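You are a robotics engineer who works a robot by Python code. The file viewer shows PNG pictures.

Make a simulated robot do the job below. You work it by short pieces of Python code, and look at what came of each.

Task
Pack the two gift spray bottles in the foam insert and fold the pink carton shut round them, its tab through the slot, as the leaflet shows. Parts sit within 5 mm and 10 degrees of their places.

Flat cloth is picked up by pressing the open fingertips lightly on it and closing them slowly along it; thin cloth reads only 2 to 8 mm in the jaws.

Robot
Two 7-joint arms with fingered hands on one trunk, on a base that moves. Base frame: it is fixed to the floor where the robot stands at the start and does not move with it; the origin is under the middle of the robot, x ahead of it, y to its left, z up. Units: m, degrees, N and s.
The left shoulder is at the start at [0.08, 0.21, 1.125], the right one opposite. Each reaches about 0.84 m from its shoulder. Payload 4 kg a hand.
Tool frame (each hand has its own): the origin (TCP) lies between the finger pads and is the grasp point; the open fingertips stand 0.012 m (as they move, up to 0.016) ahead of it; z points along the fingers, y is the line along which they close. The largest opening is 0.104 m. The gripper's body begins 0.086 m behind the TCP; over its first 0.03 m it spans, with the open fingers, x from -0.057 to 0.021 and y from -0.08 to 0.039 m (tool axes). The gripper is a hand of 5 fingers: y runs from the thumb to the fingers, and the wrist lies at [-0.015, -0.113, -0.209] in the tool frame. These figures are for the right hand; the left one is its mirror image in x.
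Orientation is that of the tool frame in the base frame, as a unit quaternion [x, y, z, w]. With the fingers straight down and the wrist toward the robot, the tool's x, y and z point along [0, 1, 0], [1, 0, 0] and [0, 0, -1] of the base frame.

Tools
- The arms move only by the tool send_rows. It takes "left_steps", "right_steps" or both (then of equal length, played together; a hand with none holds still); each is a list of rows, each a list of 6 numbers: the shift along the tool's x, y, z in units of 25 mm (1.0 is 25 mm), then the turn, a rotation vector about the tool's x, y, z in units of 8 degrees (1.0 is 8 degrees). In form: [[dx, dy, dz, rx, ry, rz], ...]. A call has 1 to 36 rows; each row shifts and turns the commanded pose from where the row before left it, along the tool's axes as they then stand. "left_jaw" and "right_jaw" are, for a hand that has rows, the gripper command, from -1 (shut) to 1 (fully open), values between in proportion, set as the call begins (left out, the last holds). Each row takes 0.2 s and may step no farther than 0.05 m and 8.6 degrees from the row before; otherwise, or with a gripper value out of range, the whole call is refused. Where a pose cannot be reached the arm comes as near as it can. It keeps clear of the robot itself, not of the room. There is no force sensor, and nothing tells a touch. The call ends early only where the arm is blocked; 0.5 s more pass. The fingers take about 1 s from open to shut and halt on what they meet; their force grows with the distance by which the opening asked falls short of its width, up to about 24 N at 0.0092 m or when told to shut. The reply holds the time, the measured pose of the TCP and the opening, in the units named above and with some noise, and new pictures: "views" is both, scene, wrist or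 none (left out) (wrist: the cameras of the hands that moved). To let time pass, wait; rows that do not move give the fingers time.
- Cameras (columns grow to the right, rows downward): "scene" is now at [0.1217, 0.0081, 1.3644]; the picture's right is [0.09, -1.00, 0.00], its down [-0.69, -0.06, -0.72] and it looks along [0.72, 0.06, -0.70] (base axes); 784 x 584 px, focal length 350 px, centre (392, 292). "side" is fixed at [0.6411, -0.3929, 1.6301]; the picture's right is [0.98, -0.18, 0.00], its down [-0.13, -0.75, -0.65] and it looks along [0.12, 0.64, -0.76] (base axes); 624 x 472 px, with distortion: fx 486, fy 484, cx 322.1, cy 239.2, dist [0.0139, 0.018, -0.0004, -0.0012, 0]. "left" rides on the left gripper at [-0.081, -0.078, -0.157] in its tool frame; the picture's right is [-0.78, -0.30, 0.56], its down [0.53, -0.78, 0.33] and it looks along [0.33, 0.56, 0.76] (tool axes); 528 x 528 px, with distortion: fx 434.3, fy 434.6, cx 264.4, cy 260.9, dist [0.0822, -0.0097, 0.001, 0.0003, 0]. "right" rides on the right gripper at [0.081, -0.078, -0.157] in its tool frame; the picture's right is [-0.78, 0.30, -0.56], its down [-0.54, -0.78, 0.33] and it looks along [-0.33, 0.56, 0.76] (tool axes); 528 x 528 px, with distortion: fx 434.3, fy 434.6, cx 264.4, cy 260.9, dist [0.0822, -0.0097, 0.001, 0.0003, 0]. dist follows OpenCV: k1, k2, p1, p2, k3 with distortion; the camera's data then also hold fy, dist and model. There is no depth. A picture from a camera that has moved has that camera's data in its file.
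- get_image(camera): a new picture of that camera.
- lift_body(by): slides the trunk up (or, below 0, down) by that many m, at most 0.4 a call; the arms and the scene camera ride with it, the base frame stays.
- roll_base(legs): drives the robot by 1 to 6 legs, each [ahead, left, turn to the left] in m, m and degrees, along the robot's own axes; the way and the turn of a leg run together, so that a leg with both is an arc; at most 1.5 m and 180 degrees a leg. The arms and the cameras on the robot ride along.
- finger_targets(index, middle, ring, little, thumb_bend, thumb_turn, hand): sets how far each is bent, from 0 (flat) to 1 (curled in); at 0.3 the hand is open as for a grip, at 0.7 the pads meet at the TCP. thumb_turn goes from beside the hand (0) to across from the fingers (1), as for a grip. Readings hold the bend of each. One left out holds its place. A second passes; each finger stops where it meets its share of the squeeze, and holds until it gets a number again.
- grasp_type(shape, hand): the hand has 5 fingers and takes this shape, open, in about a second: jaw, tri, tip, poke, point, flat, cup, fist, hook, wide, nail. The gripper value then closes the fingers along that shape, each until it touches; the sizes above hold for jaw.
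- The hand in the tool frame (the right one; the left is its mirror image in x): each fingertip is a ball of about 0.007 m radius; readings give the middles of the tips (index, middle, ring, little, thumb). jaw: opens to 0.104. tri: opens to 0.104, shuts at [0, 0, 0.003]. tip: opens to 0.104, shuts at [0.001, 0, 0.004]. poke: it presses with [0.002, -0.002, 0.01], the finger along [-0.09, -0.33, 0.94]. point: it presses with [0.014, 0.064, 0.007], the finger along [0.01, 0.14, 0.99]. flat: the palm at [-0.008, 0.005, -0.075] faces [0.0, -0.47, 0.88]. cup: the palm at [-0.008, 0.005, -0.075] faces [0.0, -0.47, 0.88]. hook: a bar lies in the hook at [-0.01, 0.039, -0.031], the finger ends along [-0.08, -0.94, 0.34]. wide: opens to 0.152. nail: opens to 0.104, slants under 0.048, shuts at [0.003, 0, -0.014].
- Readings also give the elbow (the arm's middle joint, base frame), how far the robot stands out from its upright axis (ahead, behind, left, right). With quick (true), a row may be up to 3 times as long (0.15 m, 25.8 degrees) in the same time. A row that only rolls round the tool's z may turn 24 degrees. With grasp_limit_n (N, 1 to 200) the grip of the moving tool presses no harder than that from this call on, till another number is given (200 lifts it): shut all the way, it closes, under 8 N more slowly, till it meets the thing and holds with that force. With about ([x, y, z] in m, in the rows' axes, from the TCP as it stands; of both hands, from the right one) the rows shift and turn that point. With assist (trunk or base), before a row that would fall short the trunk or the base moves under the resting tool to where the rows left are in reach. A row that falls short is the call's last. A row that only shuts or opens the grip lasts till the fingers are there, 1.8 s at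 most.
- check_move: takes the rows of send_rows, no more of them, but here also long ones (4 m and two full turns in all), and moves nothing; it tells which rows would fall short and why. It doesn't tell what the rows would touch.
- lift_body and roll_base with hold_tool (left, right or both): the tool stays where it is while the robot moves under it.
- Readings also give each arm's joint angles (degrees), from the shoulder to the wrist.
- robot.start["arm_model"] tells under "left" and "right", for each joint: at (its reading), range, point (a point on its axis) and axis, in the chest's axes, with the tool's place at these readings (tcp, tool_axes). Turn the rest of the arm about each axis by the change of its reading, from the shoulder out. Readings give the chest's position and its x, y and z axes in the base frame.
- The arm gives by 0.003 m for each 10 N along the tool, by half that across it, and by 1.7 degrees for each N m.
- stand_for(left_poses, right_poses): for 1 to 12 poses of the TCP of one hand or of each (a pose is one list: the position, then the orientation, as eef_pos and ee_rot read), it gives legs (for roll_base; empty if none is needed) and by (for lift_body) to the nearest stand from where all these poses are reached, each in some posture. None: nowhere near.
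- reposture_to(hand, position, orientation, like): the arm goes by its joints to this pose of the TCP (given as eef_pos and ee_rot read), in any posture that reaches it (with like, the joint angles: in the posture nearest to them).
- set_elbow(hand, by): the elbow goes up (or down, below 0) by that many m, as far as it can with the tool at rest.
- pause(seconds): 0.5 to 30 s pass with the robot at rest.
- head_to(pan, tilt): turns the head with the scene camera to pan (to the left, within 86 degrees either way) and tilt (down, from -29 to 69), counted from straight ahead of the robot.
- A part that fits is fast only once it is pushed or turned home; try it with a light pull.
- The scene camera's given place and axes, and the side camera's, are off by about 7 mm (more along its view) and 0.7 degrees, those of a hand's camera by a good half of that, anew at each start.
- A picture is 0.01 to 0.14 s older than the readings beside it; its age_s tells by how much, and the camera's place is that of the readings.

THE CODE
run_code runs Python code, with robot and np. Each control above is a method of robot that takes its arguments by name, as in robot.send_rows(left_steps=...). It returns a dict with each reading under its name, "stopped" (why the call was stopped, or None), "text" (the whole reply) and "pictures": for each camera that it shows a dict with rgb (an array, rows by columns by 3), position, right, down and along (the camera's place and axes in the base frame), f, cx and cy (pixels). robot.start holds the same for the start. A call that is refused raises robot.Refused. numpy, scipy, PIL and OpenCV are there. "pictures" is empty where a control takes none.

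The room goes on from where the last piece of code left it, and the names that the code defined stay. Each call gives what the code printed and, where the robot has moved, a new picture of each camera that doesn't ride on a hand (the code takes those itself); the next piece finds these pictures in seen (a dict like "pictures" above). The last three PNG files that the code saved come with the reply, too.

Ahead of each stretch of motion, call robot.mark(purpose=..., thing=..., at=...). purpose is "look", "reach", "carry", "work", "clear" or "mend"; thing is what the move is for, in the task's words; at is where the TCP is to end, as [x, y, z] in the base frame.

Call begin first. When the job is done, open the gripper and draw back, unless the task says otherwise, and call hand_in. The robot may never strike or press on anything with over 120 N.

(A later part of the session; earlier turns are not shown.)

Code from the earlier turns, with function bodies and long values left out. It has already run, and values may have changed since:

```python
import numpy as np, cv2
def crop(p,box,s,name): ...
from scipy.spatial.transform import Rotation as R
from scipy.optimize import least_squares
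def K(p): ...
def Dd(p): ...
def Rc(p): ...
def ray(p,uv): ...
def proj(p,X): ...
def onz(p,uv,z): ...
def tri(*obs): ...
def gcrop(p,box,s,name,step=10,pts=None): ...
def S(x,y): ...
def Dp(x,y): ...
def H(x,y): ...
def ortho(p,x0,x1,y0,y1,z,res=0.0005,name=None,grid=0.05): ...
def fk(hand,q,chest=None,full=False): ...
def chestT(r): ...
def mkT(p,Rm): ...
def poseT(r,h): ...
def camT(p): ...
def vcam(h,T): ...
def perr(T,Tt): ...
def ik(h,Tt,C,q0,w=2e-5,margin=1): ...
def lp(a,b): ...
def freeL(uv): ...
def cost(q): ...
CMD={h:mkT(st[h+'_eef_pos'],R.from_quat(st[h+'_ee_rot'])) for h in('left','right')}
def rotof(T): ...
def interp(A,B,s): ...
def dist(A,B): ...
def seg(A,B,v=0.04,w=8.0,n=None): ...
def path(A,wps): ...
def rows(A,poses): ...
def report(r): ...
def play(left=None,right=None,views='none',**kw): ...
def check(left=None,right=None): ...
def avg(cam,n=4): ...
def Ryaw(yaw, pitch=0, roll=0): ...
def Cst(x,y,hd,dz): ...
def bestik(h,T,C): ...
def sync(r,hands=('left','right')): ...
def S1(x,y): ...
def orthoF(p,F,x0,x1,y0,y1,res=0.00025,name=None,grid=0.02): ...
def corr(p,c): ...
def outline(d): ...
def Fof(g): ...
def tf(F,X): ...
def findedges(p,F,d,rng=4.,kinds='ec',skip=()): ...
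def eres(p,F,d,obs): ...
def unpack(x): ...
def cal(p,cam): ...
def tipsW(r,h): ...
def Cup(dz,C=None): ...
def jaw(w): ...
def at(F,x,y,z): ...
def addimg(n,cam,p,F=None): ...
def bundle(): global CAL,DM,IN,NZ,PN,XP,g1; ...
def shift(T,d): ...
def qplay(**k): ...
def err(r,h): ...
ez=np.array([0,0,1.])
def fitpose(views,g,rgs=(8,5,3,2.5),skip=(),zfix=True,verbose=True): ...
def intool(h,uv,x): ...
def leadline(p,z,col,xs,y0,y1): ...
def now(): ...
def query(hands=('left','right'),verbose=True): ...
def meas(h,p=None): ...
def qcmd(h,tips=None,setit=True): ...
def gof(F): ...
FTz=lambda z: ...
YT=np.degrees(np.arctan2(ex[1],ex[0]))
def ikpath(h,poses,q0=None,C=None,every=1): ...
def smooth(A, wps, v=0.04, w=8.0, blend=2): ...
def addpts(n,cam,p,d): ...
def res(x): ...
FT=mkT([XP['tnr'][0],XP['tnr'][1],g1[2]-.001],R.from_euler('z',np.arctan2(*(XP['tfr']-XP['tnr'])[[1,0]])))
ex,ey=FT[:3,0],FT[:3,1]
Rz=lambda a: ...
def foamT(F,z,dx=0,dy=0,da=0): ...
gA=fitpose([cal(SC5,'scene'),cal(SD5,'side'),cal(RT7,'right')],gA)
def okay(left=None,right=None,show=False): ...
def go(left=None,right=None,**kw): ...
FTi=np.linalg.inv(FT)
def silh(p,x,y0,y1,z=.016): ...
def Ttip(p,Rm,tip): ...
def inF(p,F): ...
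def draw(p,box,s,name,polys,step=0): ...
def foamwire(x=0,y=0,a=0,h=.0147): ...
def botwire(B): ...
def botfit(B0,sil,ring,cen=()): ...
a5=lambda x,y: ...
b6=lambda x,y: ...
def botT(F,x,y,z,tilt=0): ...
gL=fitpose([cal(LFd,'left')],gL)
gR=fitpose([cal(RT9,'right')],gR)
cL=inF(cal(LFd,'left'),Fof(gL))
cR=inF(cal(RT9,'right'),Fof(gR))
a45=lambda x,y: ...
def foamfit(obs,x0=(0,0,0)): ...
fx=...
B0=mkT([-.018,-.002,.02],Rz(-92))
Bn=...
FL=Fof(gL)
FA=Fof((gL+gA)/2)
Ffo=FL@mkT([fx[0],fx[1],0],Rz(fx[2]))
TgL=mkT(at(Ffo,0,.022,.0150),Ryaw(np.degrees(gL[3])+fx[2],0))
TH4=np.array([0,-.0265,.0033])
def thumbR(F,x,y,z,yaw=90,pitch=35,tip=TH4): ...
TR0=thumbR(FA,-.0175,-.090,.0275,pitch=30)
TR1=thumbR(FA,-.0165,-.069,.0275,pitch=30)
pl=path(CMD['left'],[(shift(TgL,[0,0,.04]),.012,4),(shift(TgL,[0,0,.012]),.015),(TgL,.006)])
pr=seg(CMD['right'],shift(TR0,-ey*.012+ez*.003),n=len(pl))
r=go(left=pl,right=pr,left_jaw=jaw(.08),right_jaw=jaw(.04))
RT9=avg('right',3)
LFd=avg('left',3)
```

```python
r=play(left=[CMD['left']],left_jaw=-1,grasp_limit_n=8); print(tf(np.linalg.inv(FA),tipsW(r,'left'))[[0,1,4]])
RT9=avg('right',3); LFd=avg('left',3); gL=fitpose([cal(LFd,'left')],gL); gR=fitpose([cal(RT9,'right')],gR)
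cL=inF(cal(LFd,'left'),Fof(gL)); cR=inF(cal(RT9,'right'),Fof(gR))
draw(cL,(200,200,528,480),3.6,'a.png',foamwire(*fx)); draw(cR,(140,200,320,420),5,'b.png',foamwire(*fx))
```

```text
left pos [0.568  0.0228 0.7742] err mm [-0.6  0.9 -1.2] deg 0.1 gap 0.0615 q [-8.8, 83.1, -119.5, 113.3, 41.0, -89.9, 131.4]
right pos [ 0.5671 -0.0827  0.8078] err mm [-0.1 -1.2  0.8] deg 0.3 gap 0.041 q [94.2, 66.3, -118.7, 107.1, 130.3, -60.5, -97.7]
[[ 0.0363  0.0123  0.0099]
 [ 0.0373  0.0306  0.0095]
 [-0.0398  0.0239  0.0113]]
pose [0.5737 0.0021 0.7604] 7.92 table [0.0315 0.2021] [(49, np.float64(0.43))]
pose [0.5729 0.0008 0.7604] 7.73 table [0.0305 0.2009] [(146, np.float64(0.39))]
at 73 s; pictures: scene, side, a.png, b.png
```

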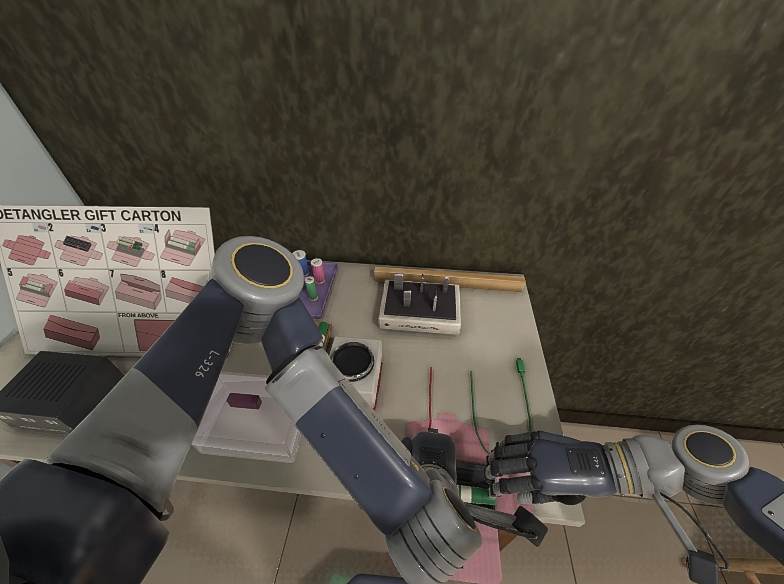

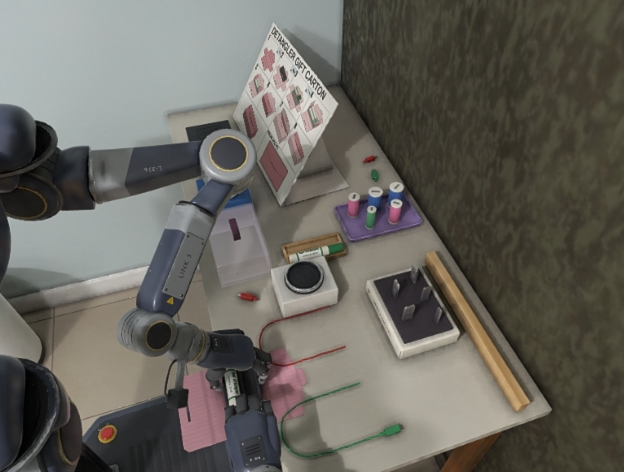

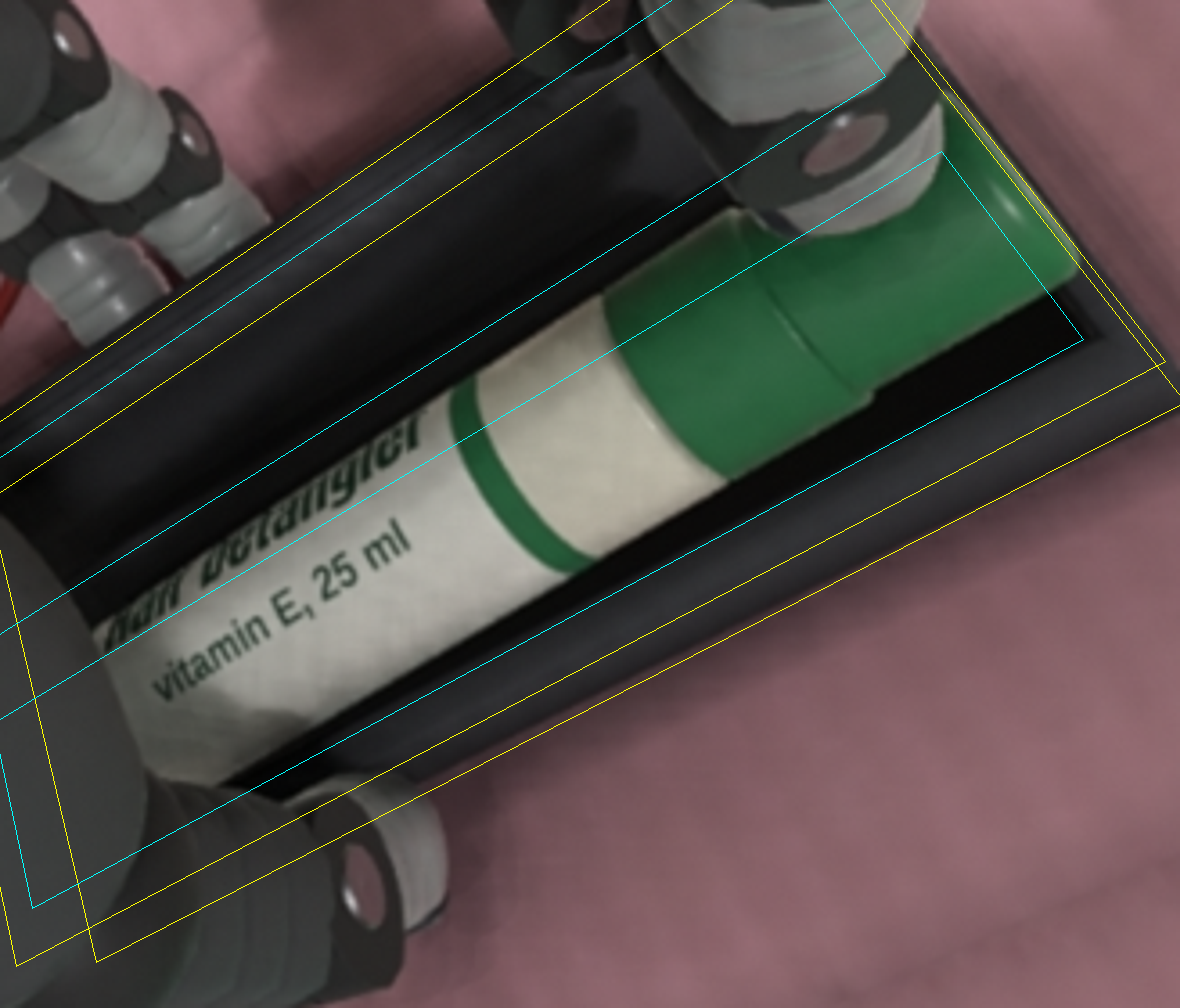

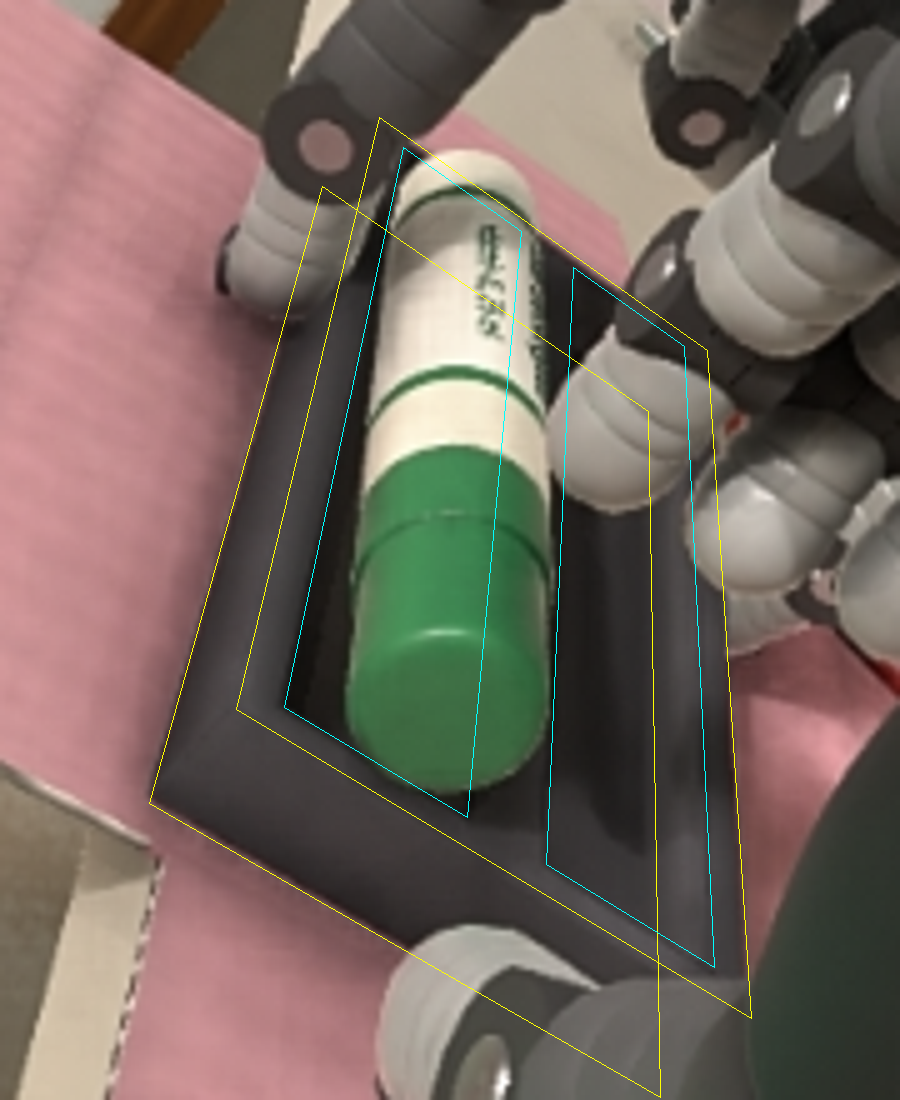

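```python
TH4=np.array([0,-.0280,.0034]); FRr=Fof(gR); FL=Fof(gL)
Dm=FL@mkT([.0003,0,0],Rz(0))@np.linalg.inv(mkT([fx[0],fx[1],0],Rz(fx[2])))@np.linalg.inv(FL)
TL1=Dm@CMD['left']
pl=[shift(CMD['left'],[0,0,.0022]),shift(interp(CMD['left'],TL1,.5),[0,0,.0022]),shift(TL1,[0,0,.0022]),shift(TL1,[0,0,.0006])]
Ta=thumbR(FRr,-.0160,-.080,.0275,pitch=30); Tb_=thumbR(FRr,-.0160,-.0700,.0270,pitch=30)
pr=seg(CMD['right'],Ta,n=4)+seg(Ta,Tb_,n=5)
r=go(left=pl,right=pr); print(tf(np.linalg.inv(FRr),tipsW(r,'right'))[4])
RT9=avg('right',3); LFd=avg('left',3); gL=fitpose([cal(LFd,'left')],gL); gR=fitpose([cal(RT9,'right')],gR)
cL=inF(cal(LFd,'left'),Fof(gL)); cR=inF(cal(RT9,'right'),Fof(gR))
draw(cL,(200,200,528,480),3.6,'a.png',foamwire()); draw(cR,(140,200,340,470),4,'b.png',foamwire())
```

```text
left pos [0.5696 0.0229 0.776 ] err mm [-1.3  0.6 -0. ] deg 0.1 gap 0.0601 q [-8.9, 82.6, -118.8, 112.5, 41.7, -90.8, 131.8]
right pos [ 0.5628 -0.0506  0.8043] err mm [-0.8 -1.   0.8] deg 0.2 gap 0.0407 q [91.0, 64.2, -120.6, 109.5, 127.3, -54.1, -94.2]
[-0.0169 -0.0723  0.0269]
pose [0.5729 0.0012 0.7604] 8.13 table [0.0306 0.2013] [(44, np.float64(0.23))]
pose [ 0.5723 -0.0004  0.7604] 7.61 table [0.0298 0.1998] [(120, np.float64(0.49))]
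at 76 s; pictures: scene, side, a.png, b.png
```

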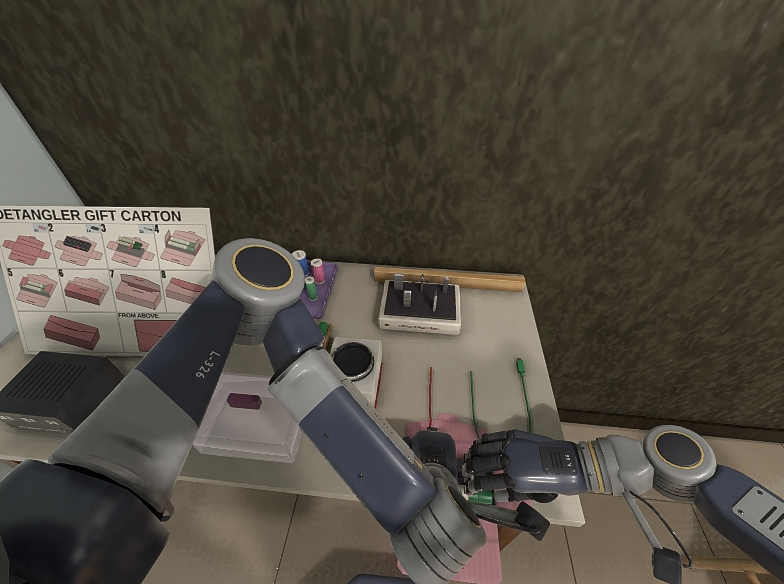

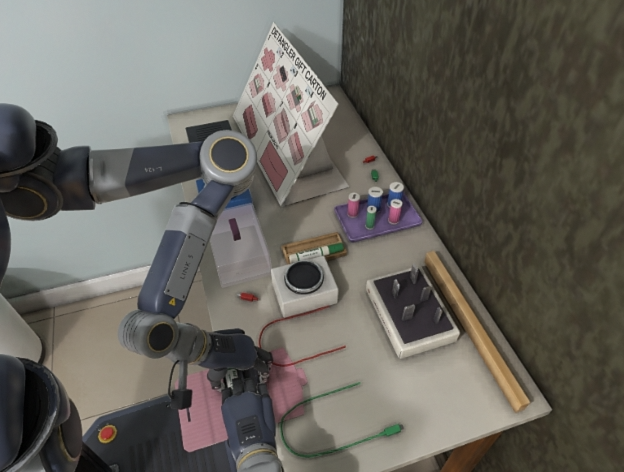

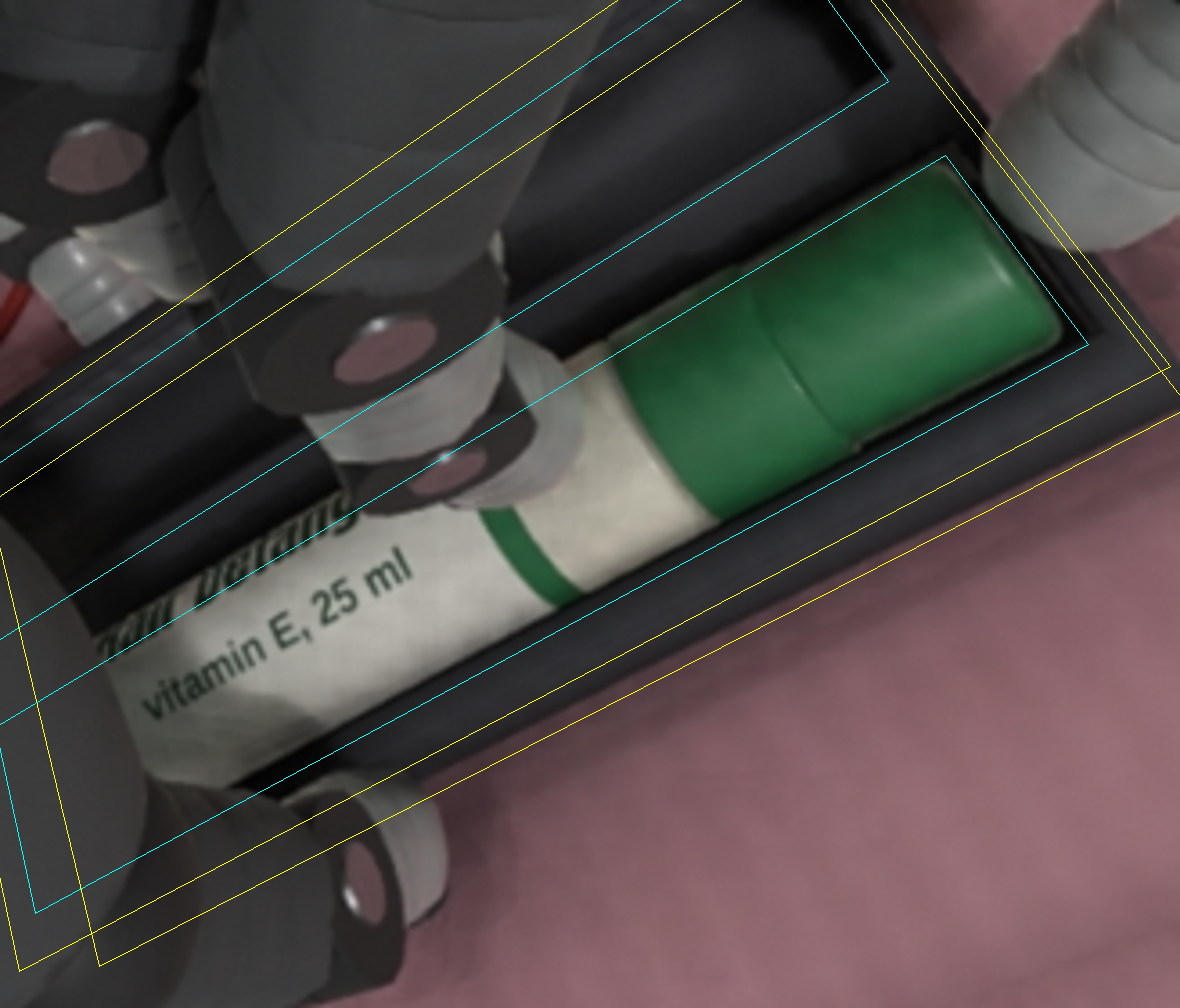

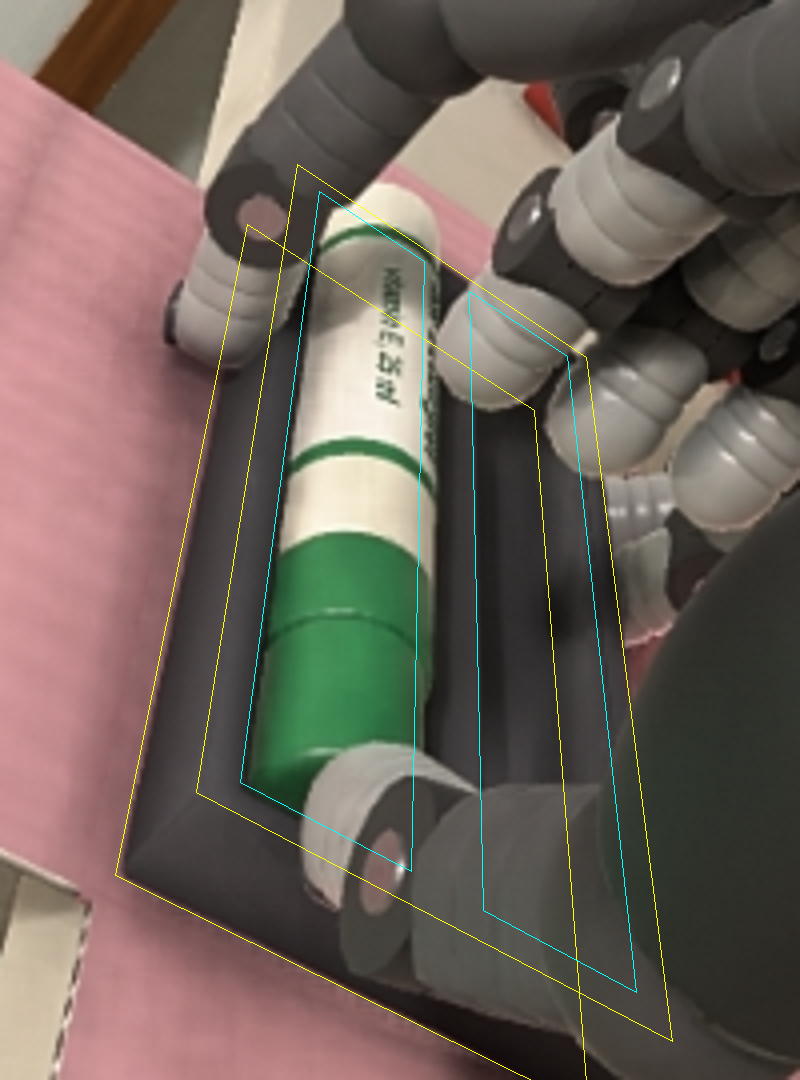

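```python
Rb=Ryaw(YT+90,-2)
Tb=mkT(at(FT,.277,.4722,.0228),Rb); Tbh=shift(Tb,[0,0,.04])
robot.mark(purpose='reach',thing='second spray bottle',at=Tb[:3,3].tolist())
TRw=thumbR(FA,-.005,-.145,.055,pitch=22)
r=qplay(left=[CMD['left']]*2,right=seg(CMD['right'],shift(CMD['right'],-ey*.02+ez*.004),n=2),left_jaw=jaw(.078),grasp_limit_n=200)
T1=shift(CMD['left'],[0,0,.045])
pl=seg(CMD['left'],T1,n=2)
pr=seg(CMD['right'],TRw,n=3)
r=go(left=pl,right=pr)
pl=smooth(T1,[mkT(at(FT,.2,.37,.125),Ryaw(62,-4)),shift(Tb,[0,0,.085]),(Tbh,.025)],blend=1)
r=go(left=pl,left_jaw=jaw(.031)); print(tf(FTi,tipsW(r,'left'))[[0,1,4]])
LF9=avg('left',4); crop(LF9,(0,0,528,528),2,'a.png')
orthoF(cal(LF9,'left'),FTz(.0155),.17,.35,.41,.55,res=.00018,grid=.01,name='b.png')
RT9=avg('right',3); gR=fitpose([cal(RT9,'right')],gR); SC7=avg('scene',4); gS=fitpose([cal(SC7,'scene')],gA)
draw(inF(cal(SC7,'scene'),Fof(gS)),(360,430,550,530),6,'c.png',foamwire())
```

```text
left pos [0.5719 0.0242 0.8201] err mm [ 1.   1.9 -0.9] deg 0.1 gap 0.0782 q [-7.3, 86.7, -112.6, 116.1, 46.9, -94.2, 128.9]
right pos [ 0.5858 -0.1211  0.8293] err mm [ 0.5 -0.8  0.9] deg 0.3 gap 0.0407 q [93.0, 73.9, -113.2, 108.0, 129.7, -62.5, -93.0]
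left pos [0.7789 0.3038 0.8215] err mm [-1.1  0.5 -0.7] deg 0.2 gap 0.0328 q [17.2, 86.8, -106.2, 64.8, 70.2, -99.9, 137.5]
right pos [ 0.5857 -0.1207  0.8291] err mm [ 0.4 -0.4  0.7] deg 0.3 gap 0.0407 q [93.1, 74.0, -113.2, 108.1, 129.9, -62.4, -93.1]
[[0.2852 0.4945 0.0571]
 [0.2665 0.4958 0.0589]
 [0.276  0.4488 0.0595]]
pose [ 0.5724 -0.0011  0.7604] 7.87 table [0.0298 0.1991] [(171, np.float64(0.38))]
pose [0.5726 0.0006 0.7604] 8.0 table [0.0302 0.2007] [(158, np.float64(0.13))]
at 81 s; pictures: scene, side, a.png, b.png, c.png
```

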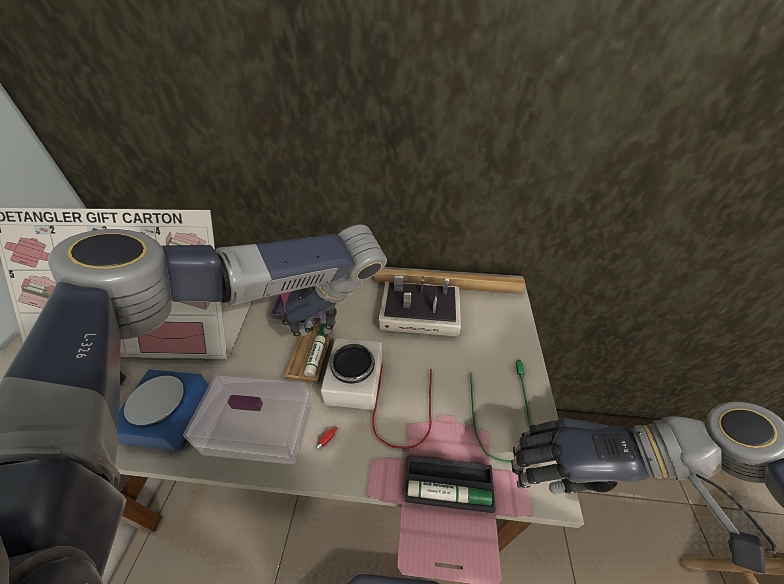

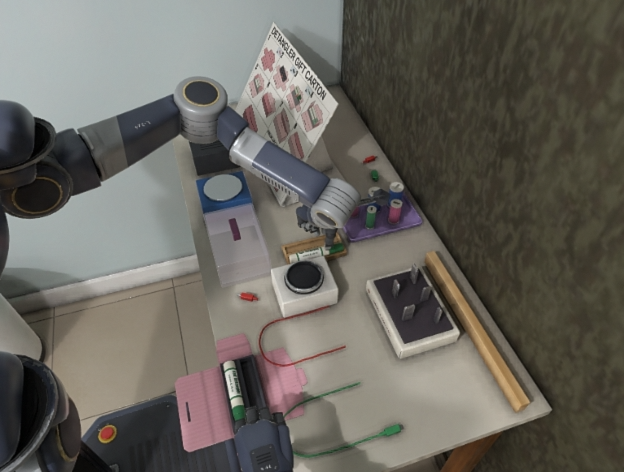

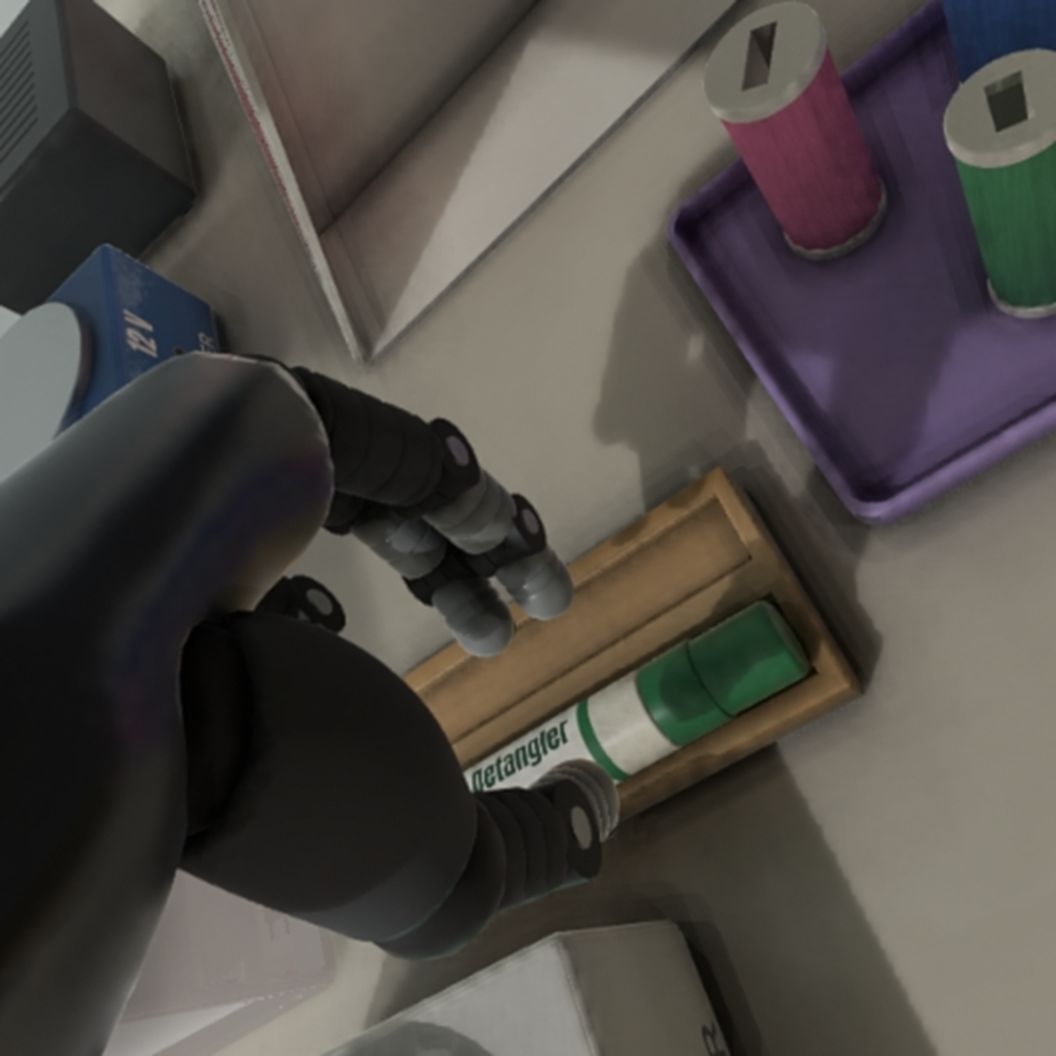

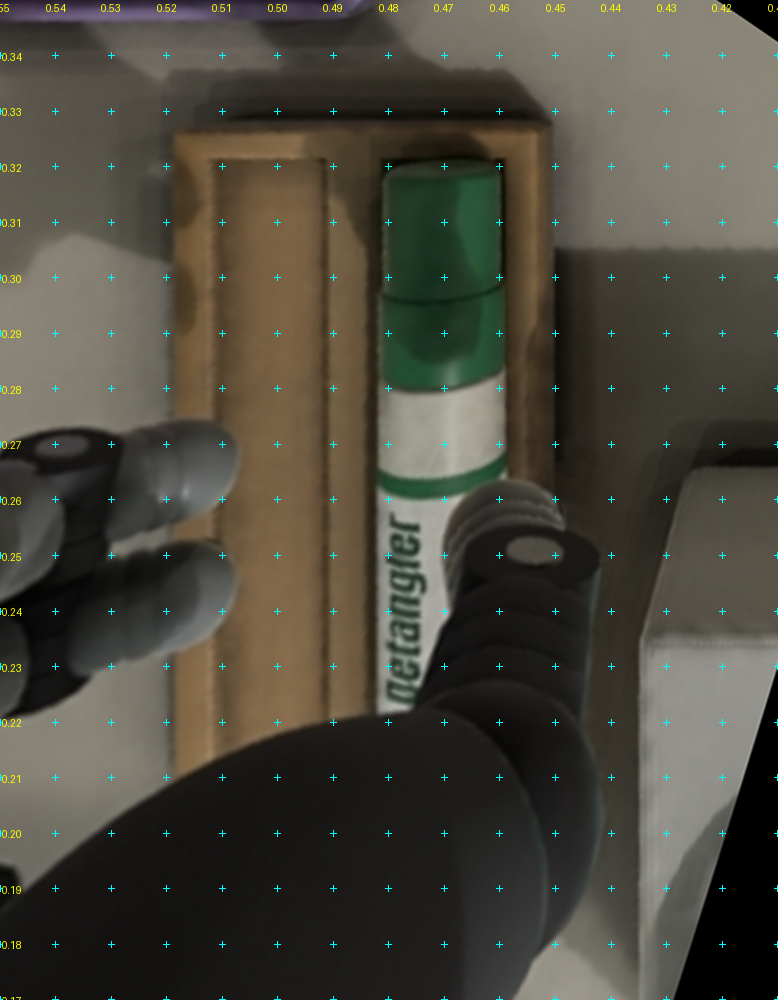

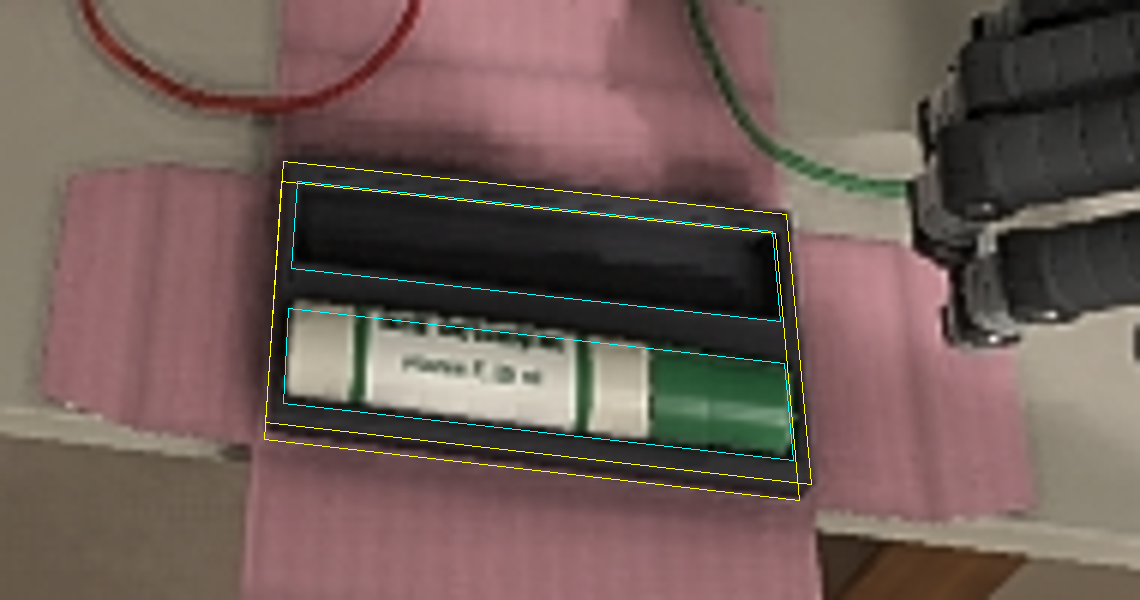

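```python
Tb=mkT(at(FT,.278,.4713,.0230),Rb)
r=go(left=path(CMD['left'],[(shift(Tb,[0,0,.008]),.016),(Tb,.004)])); print(tf(FTi,tipsW(r,'left'))[[0,1,4]])
r=play(left=[Tb],left_jaw=-1,grasp_limit_n=8); print(r['left_fingertips'],tf(FTi,tipsW(r,'left'))[[0,1,4]])
LFa=avg('left',4); crop(LFa,(0,0,528,528),2,'a.png')
orthoF(cal(LFa,'left'),FTz(.0155),.17,.35,.43,.55,res=.00018,grid=.01,name='b.png')
```

```text
left pos [0.7811 0.3045 0.7849] err mm [-0.   2.   2.5] deg 0.2 gap 0.0334 q [15.8, 82.2, -107.5, 61.2, 67.2, -96.8, 137.7]
right pos [ 0.5848 -0.1196  0.8287] err mm [-0.5  0.7  0.3] deg 0.3 gap 0.0407 q [93.1, 74.0, -113.2, 108.1, 129.9, -62.4, -93.1]
[[0.2875 0.4949 0.0205]
 [0.2695 0.4944 0.0216]
 [0.2783 0.4492 0.0229]]
left pos [0.7812 0.305  0.7852] err mm [0.1 2.5 2.8] deg 0.6 gap 0.02 q [15.7, 82.3, -107.5, 61.1, 67.1, -96.9, 137.8]
right pos [ 0.585  -0.1195  0.8286] err mm [-0.3  0.8  0.2] deg 0.3 gap 0.0407 q [93.0, 74.0, -113.2, 108.0, 129.9, -62.5, -93.1]
[[-0.0097, 0.0191, 0.0038], [0.0091, 0.0156, 0.0024], [0.0255, -0.0064, -0.0595], [0.0352, -0.0081, -0.0674], [0.0004, -0.0153, 0.0031]] [[0.2881 0.4928 0.0216]
 [0.2693 0.4893 0.023 ]
 [0.278  0.4584 0.0231]]
at 84 s; pictures: scene, side, a.png, b.png
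```

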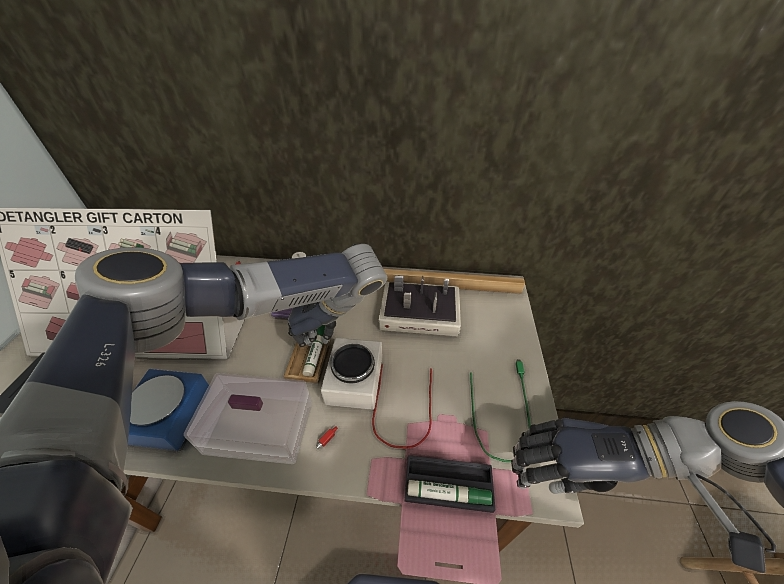

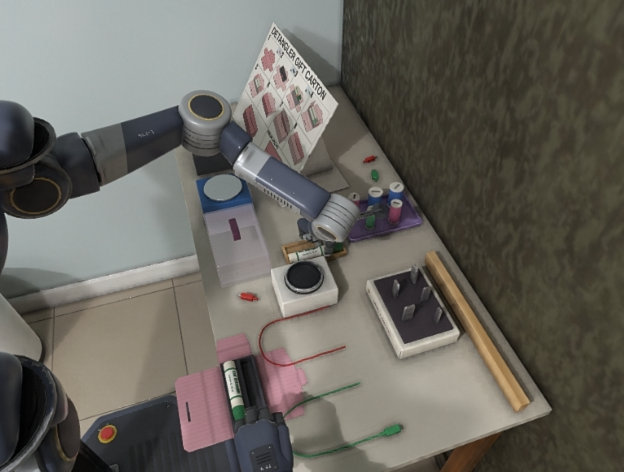

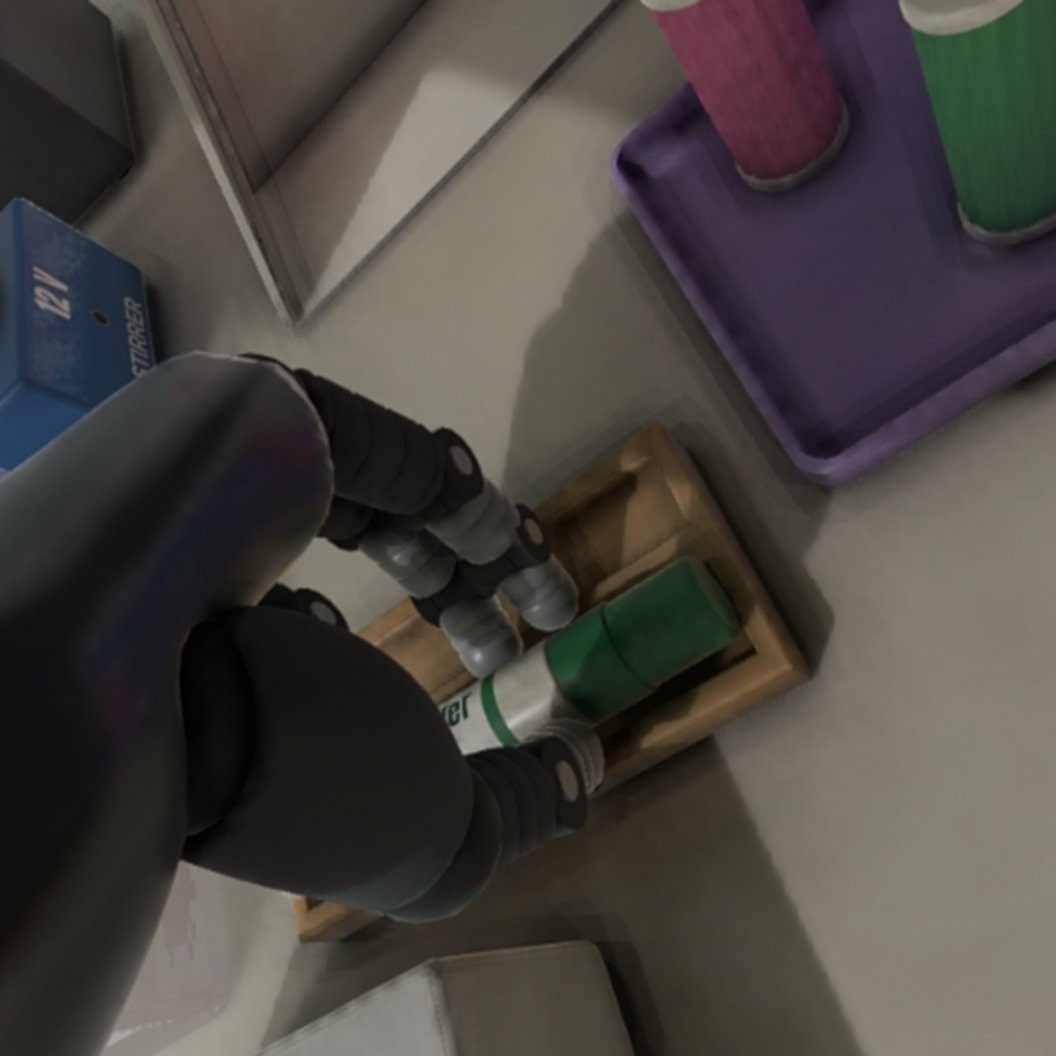

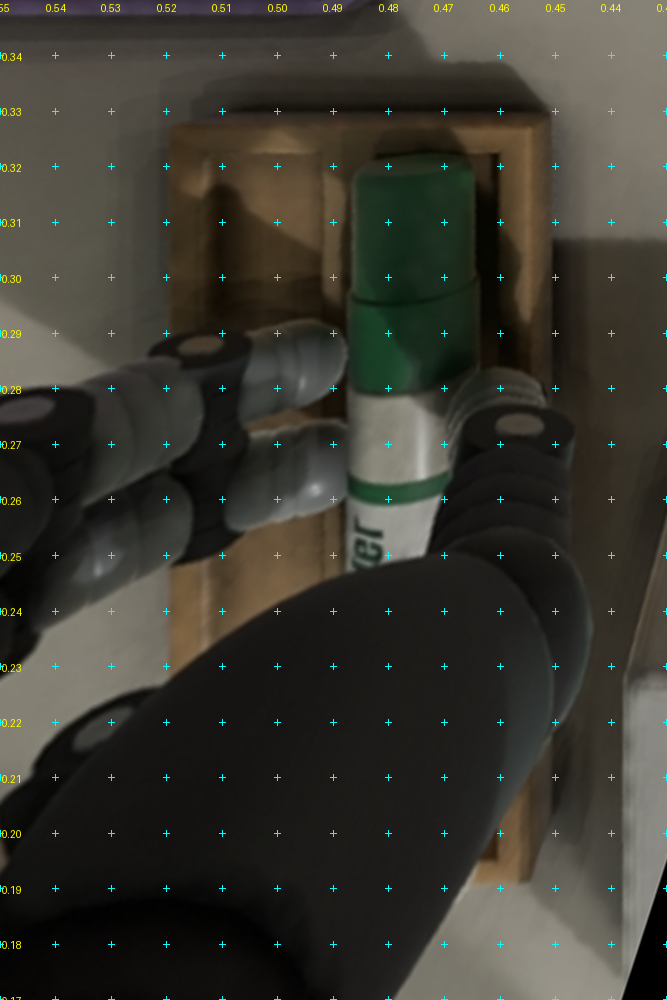

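```python
FA=Fof(gS)
Brel=np.linalg.inv(meas('left',LFa))@FT@mkT([.2580,.4753,.0175],R.identity()); print(Brel[:3,3])
robot.mark(purpose='carry',thing='second spray bottle',at=at(FA,.017,-.02,.028).tolist())
T1=shift(CMD['left'],[0,0,.085])
r=go(left=path(CMD['left'],[(shift(CMD['left'],[0,0,.02]),.01),(T1,.035)]),grasp_limit_n=5); print(r['left_fingertips'])
LFb=avg('left',3); crop(LFb,(0,0,528,528),2,'a.png'); SD6=avg('side',3); crop(SD6,(250,170,380,290),7,'b.png'); SC6=avg('scene',3);crop(SC6,(260,260,380,390),7,'c.png')
```

```text
[0.0215 0.0023 0.0089]
left pos [0.7812 0.3042 0.8679] err mm [0.1 1.7 0.5] deg 0.1 gap 0.0183 q [18.4, 90.0, -100.8, 66.6, 70.1, -105.5, 135.2]
right pos [ 0.5851 -0.121   0.8295] err mm [-0.2 -0.7  1.1] deg 0.3 gap 0.0407 q [93.0, 74.1, -113.1, 108.0, 129.9, -62.5, -93.1]
[[-0.0082, 0.0168, 0.0038], [0.0084, 0.0157, 0.0032], [0.0251, -0.0047, -0.0646], [0.0373, -0.006, -0.0702], [0.0004, -0.0153, 0.0031]]
at 85 s; pictures: scene, side, a.png, b.png, c.png
```

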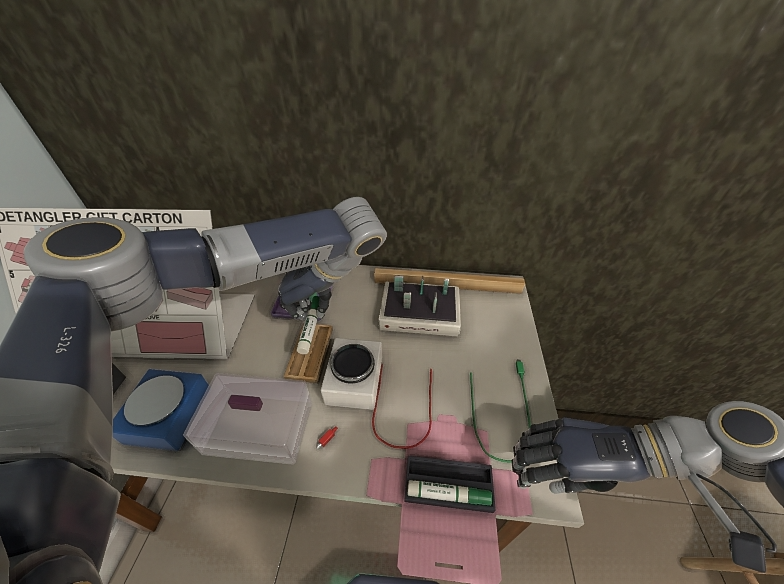

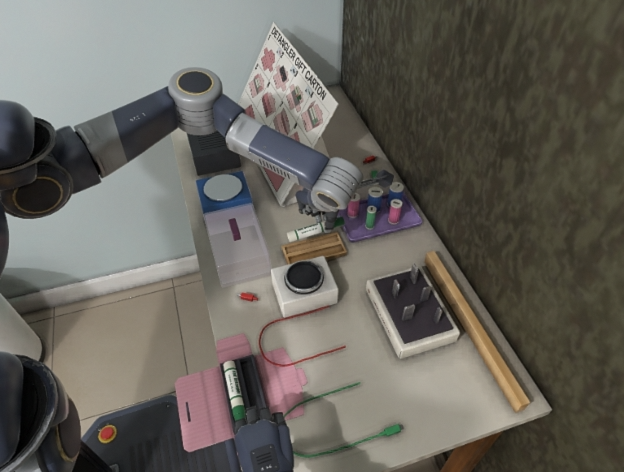

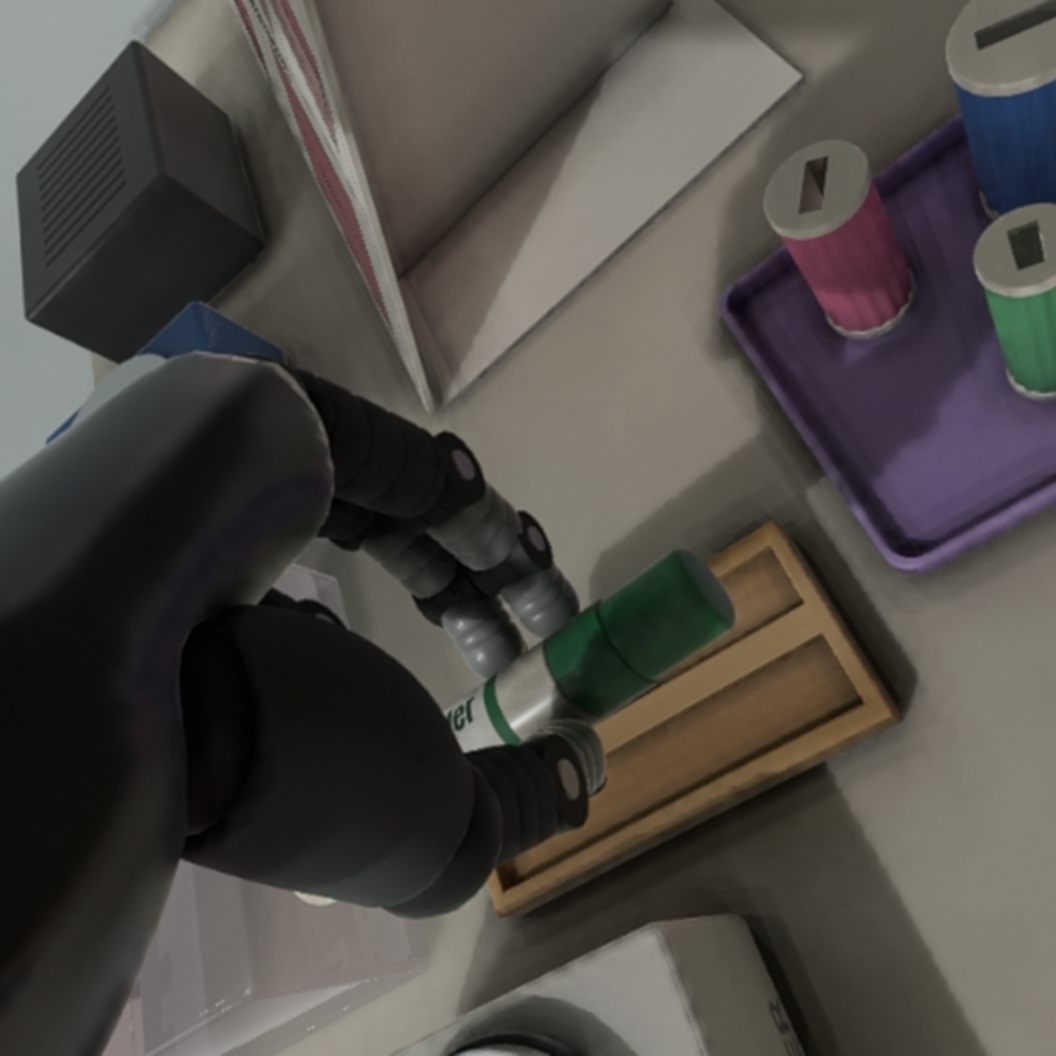

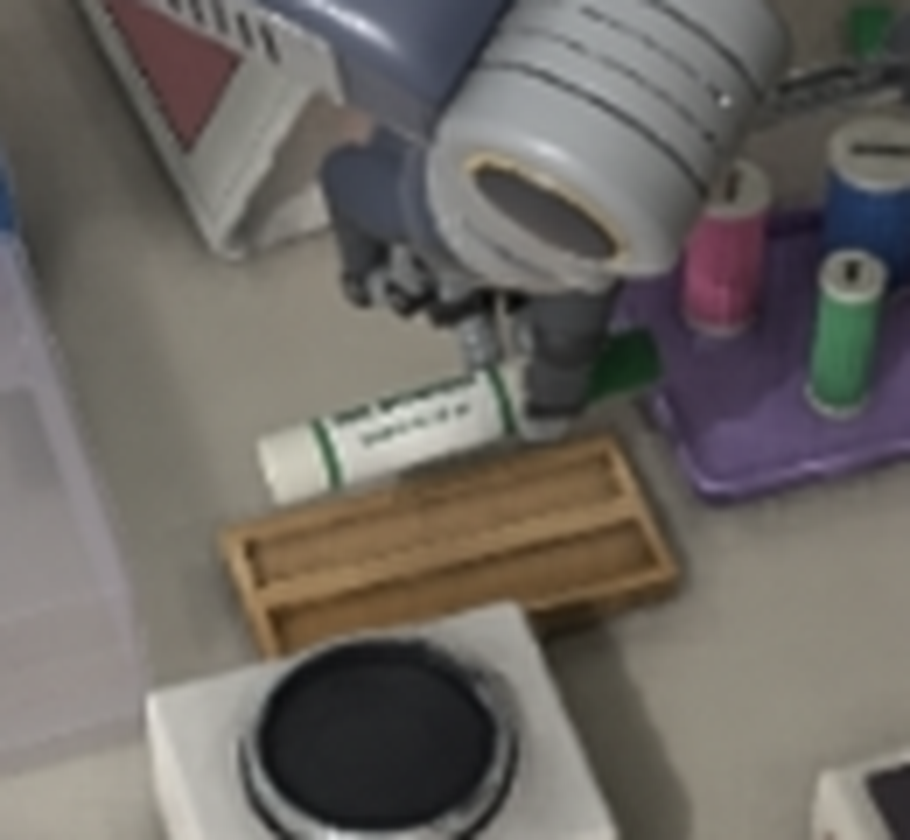

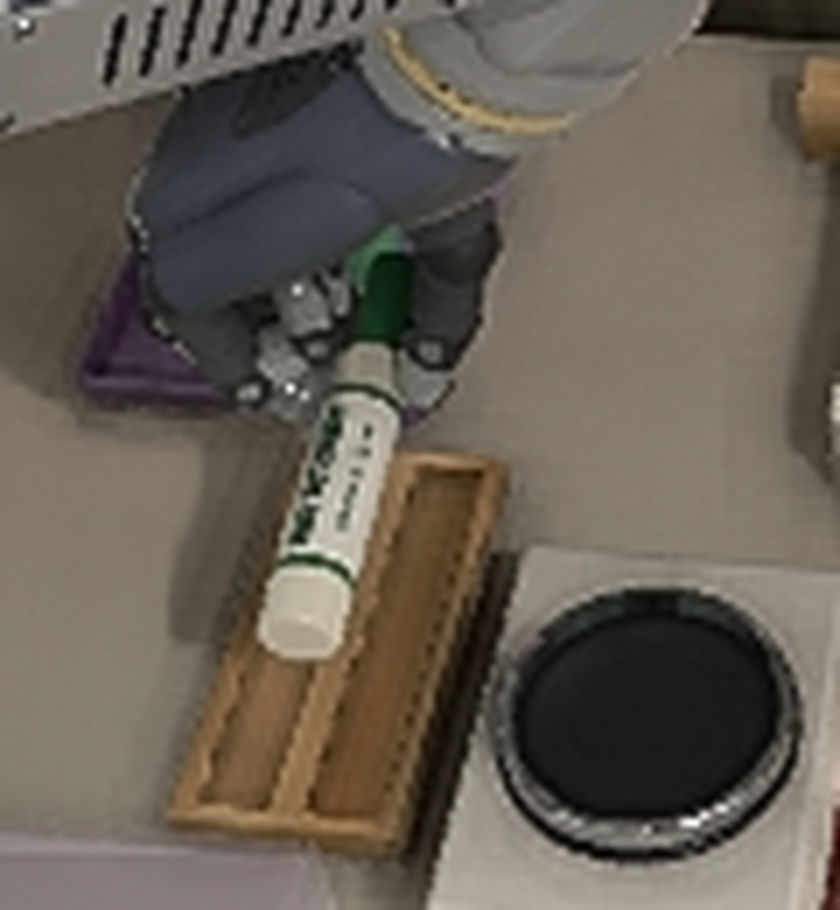

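```python
Rp=R.from_euler('y',-8,degrees=True)
Th=FA@mkT([.017,0,.046],np.eye(3))@mkT([0,0,0],Rz(-90))@mkT([0,0,0],R.from_euler('x',0,degrees=True))@np.linalg.inv(Brel)
Th=mkT(Th[:3,3],Ryaw(np.degrees(gS[3]),-8))
pl=smooth(CMD['left'],[mkT(at(FT,.22,.36,.13),Ryaw(66,-4)),(shift(Th,[0,0,.04]),.04),(Th,.02)],blend=1)
r=go(left=pl,grasp_limit_n=7); print(r['left_fingertips'])
LFc=avg('left',4); RT8=avg('right',4); crop(LFc,(0,0,528,528),2,'a.png'); crop(RT8,(0,0,528,528),2,'b.png')
gL=fitpose([cal(LFc,'left')],gL); gR=fitpose([cal(RT8,'right')],gR)
SD6=avg('side',4); SC6=avg('scene',4); crop(SC6,(360,430,550,530),6,'c.png')
```

```text
left pos [ 0.5914 -0.0189  0.8173] err mm [ 1.  -0.2  1.9] deg 0.2 gap 0.0185 q [-9.0, 86.2, -107.0, 104.2, 55.5, -87.2, 118.0]
right pos [ 0.5851 -0.1211  0.8293] err mm [-0.2 -0.8  0.9] deg 0.3 gap 0.0407 q [92.9, 74.0, -113.2, 107.9, 129.8, -62.4, -93.1]
[[-0.0091, 0.0171, 0.0026], [0.0091, 0.0152, 0.0025], [0.0258, -0.0041, -0.0647], [0.0373, -0.006, -0.0702], [0.0004, -0.0153, 0.0031]]
pose [0.5739 0.0019 0.7604] 7.92 table [0.0316 0.2019] [(64, np.float64(0.62))]
pose [ 0.5724 -0.0011  0.7604] 7.85 table [0.0298 0.1991] [(171, np.float64(0.38))]
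at 89 s; pictures: scene, side, a.png, b.png, c.png
```

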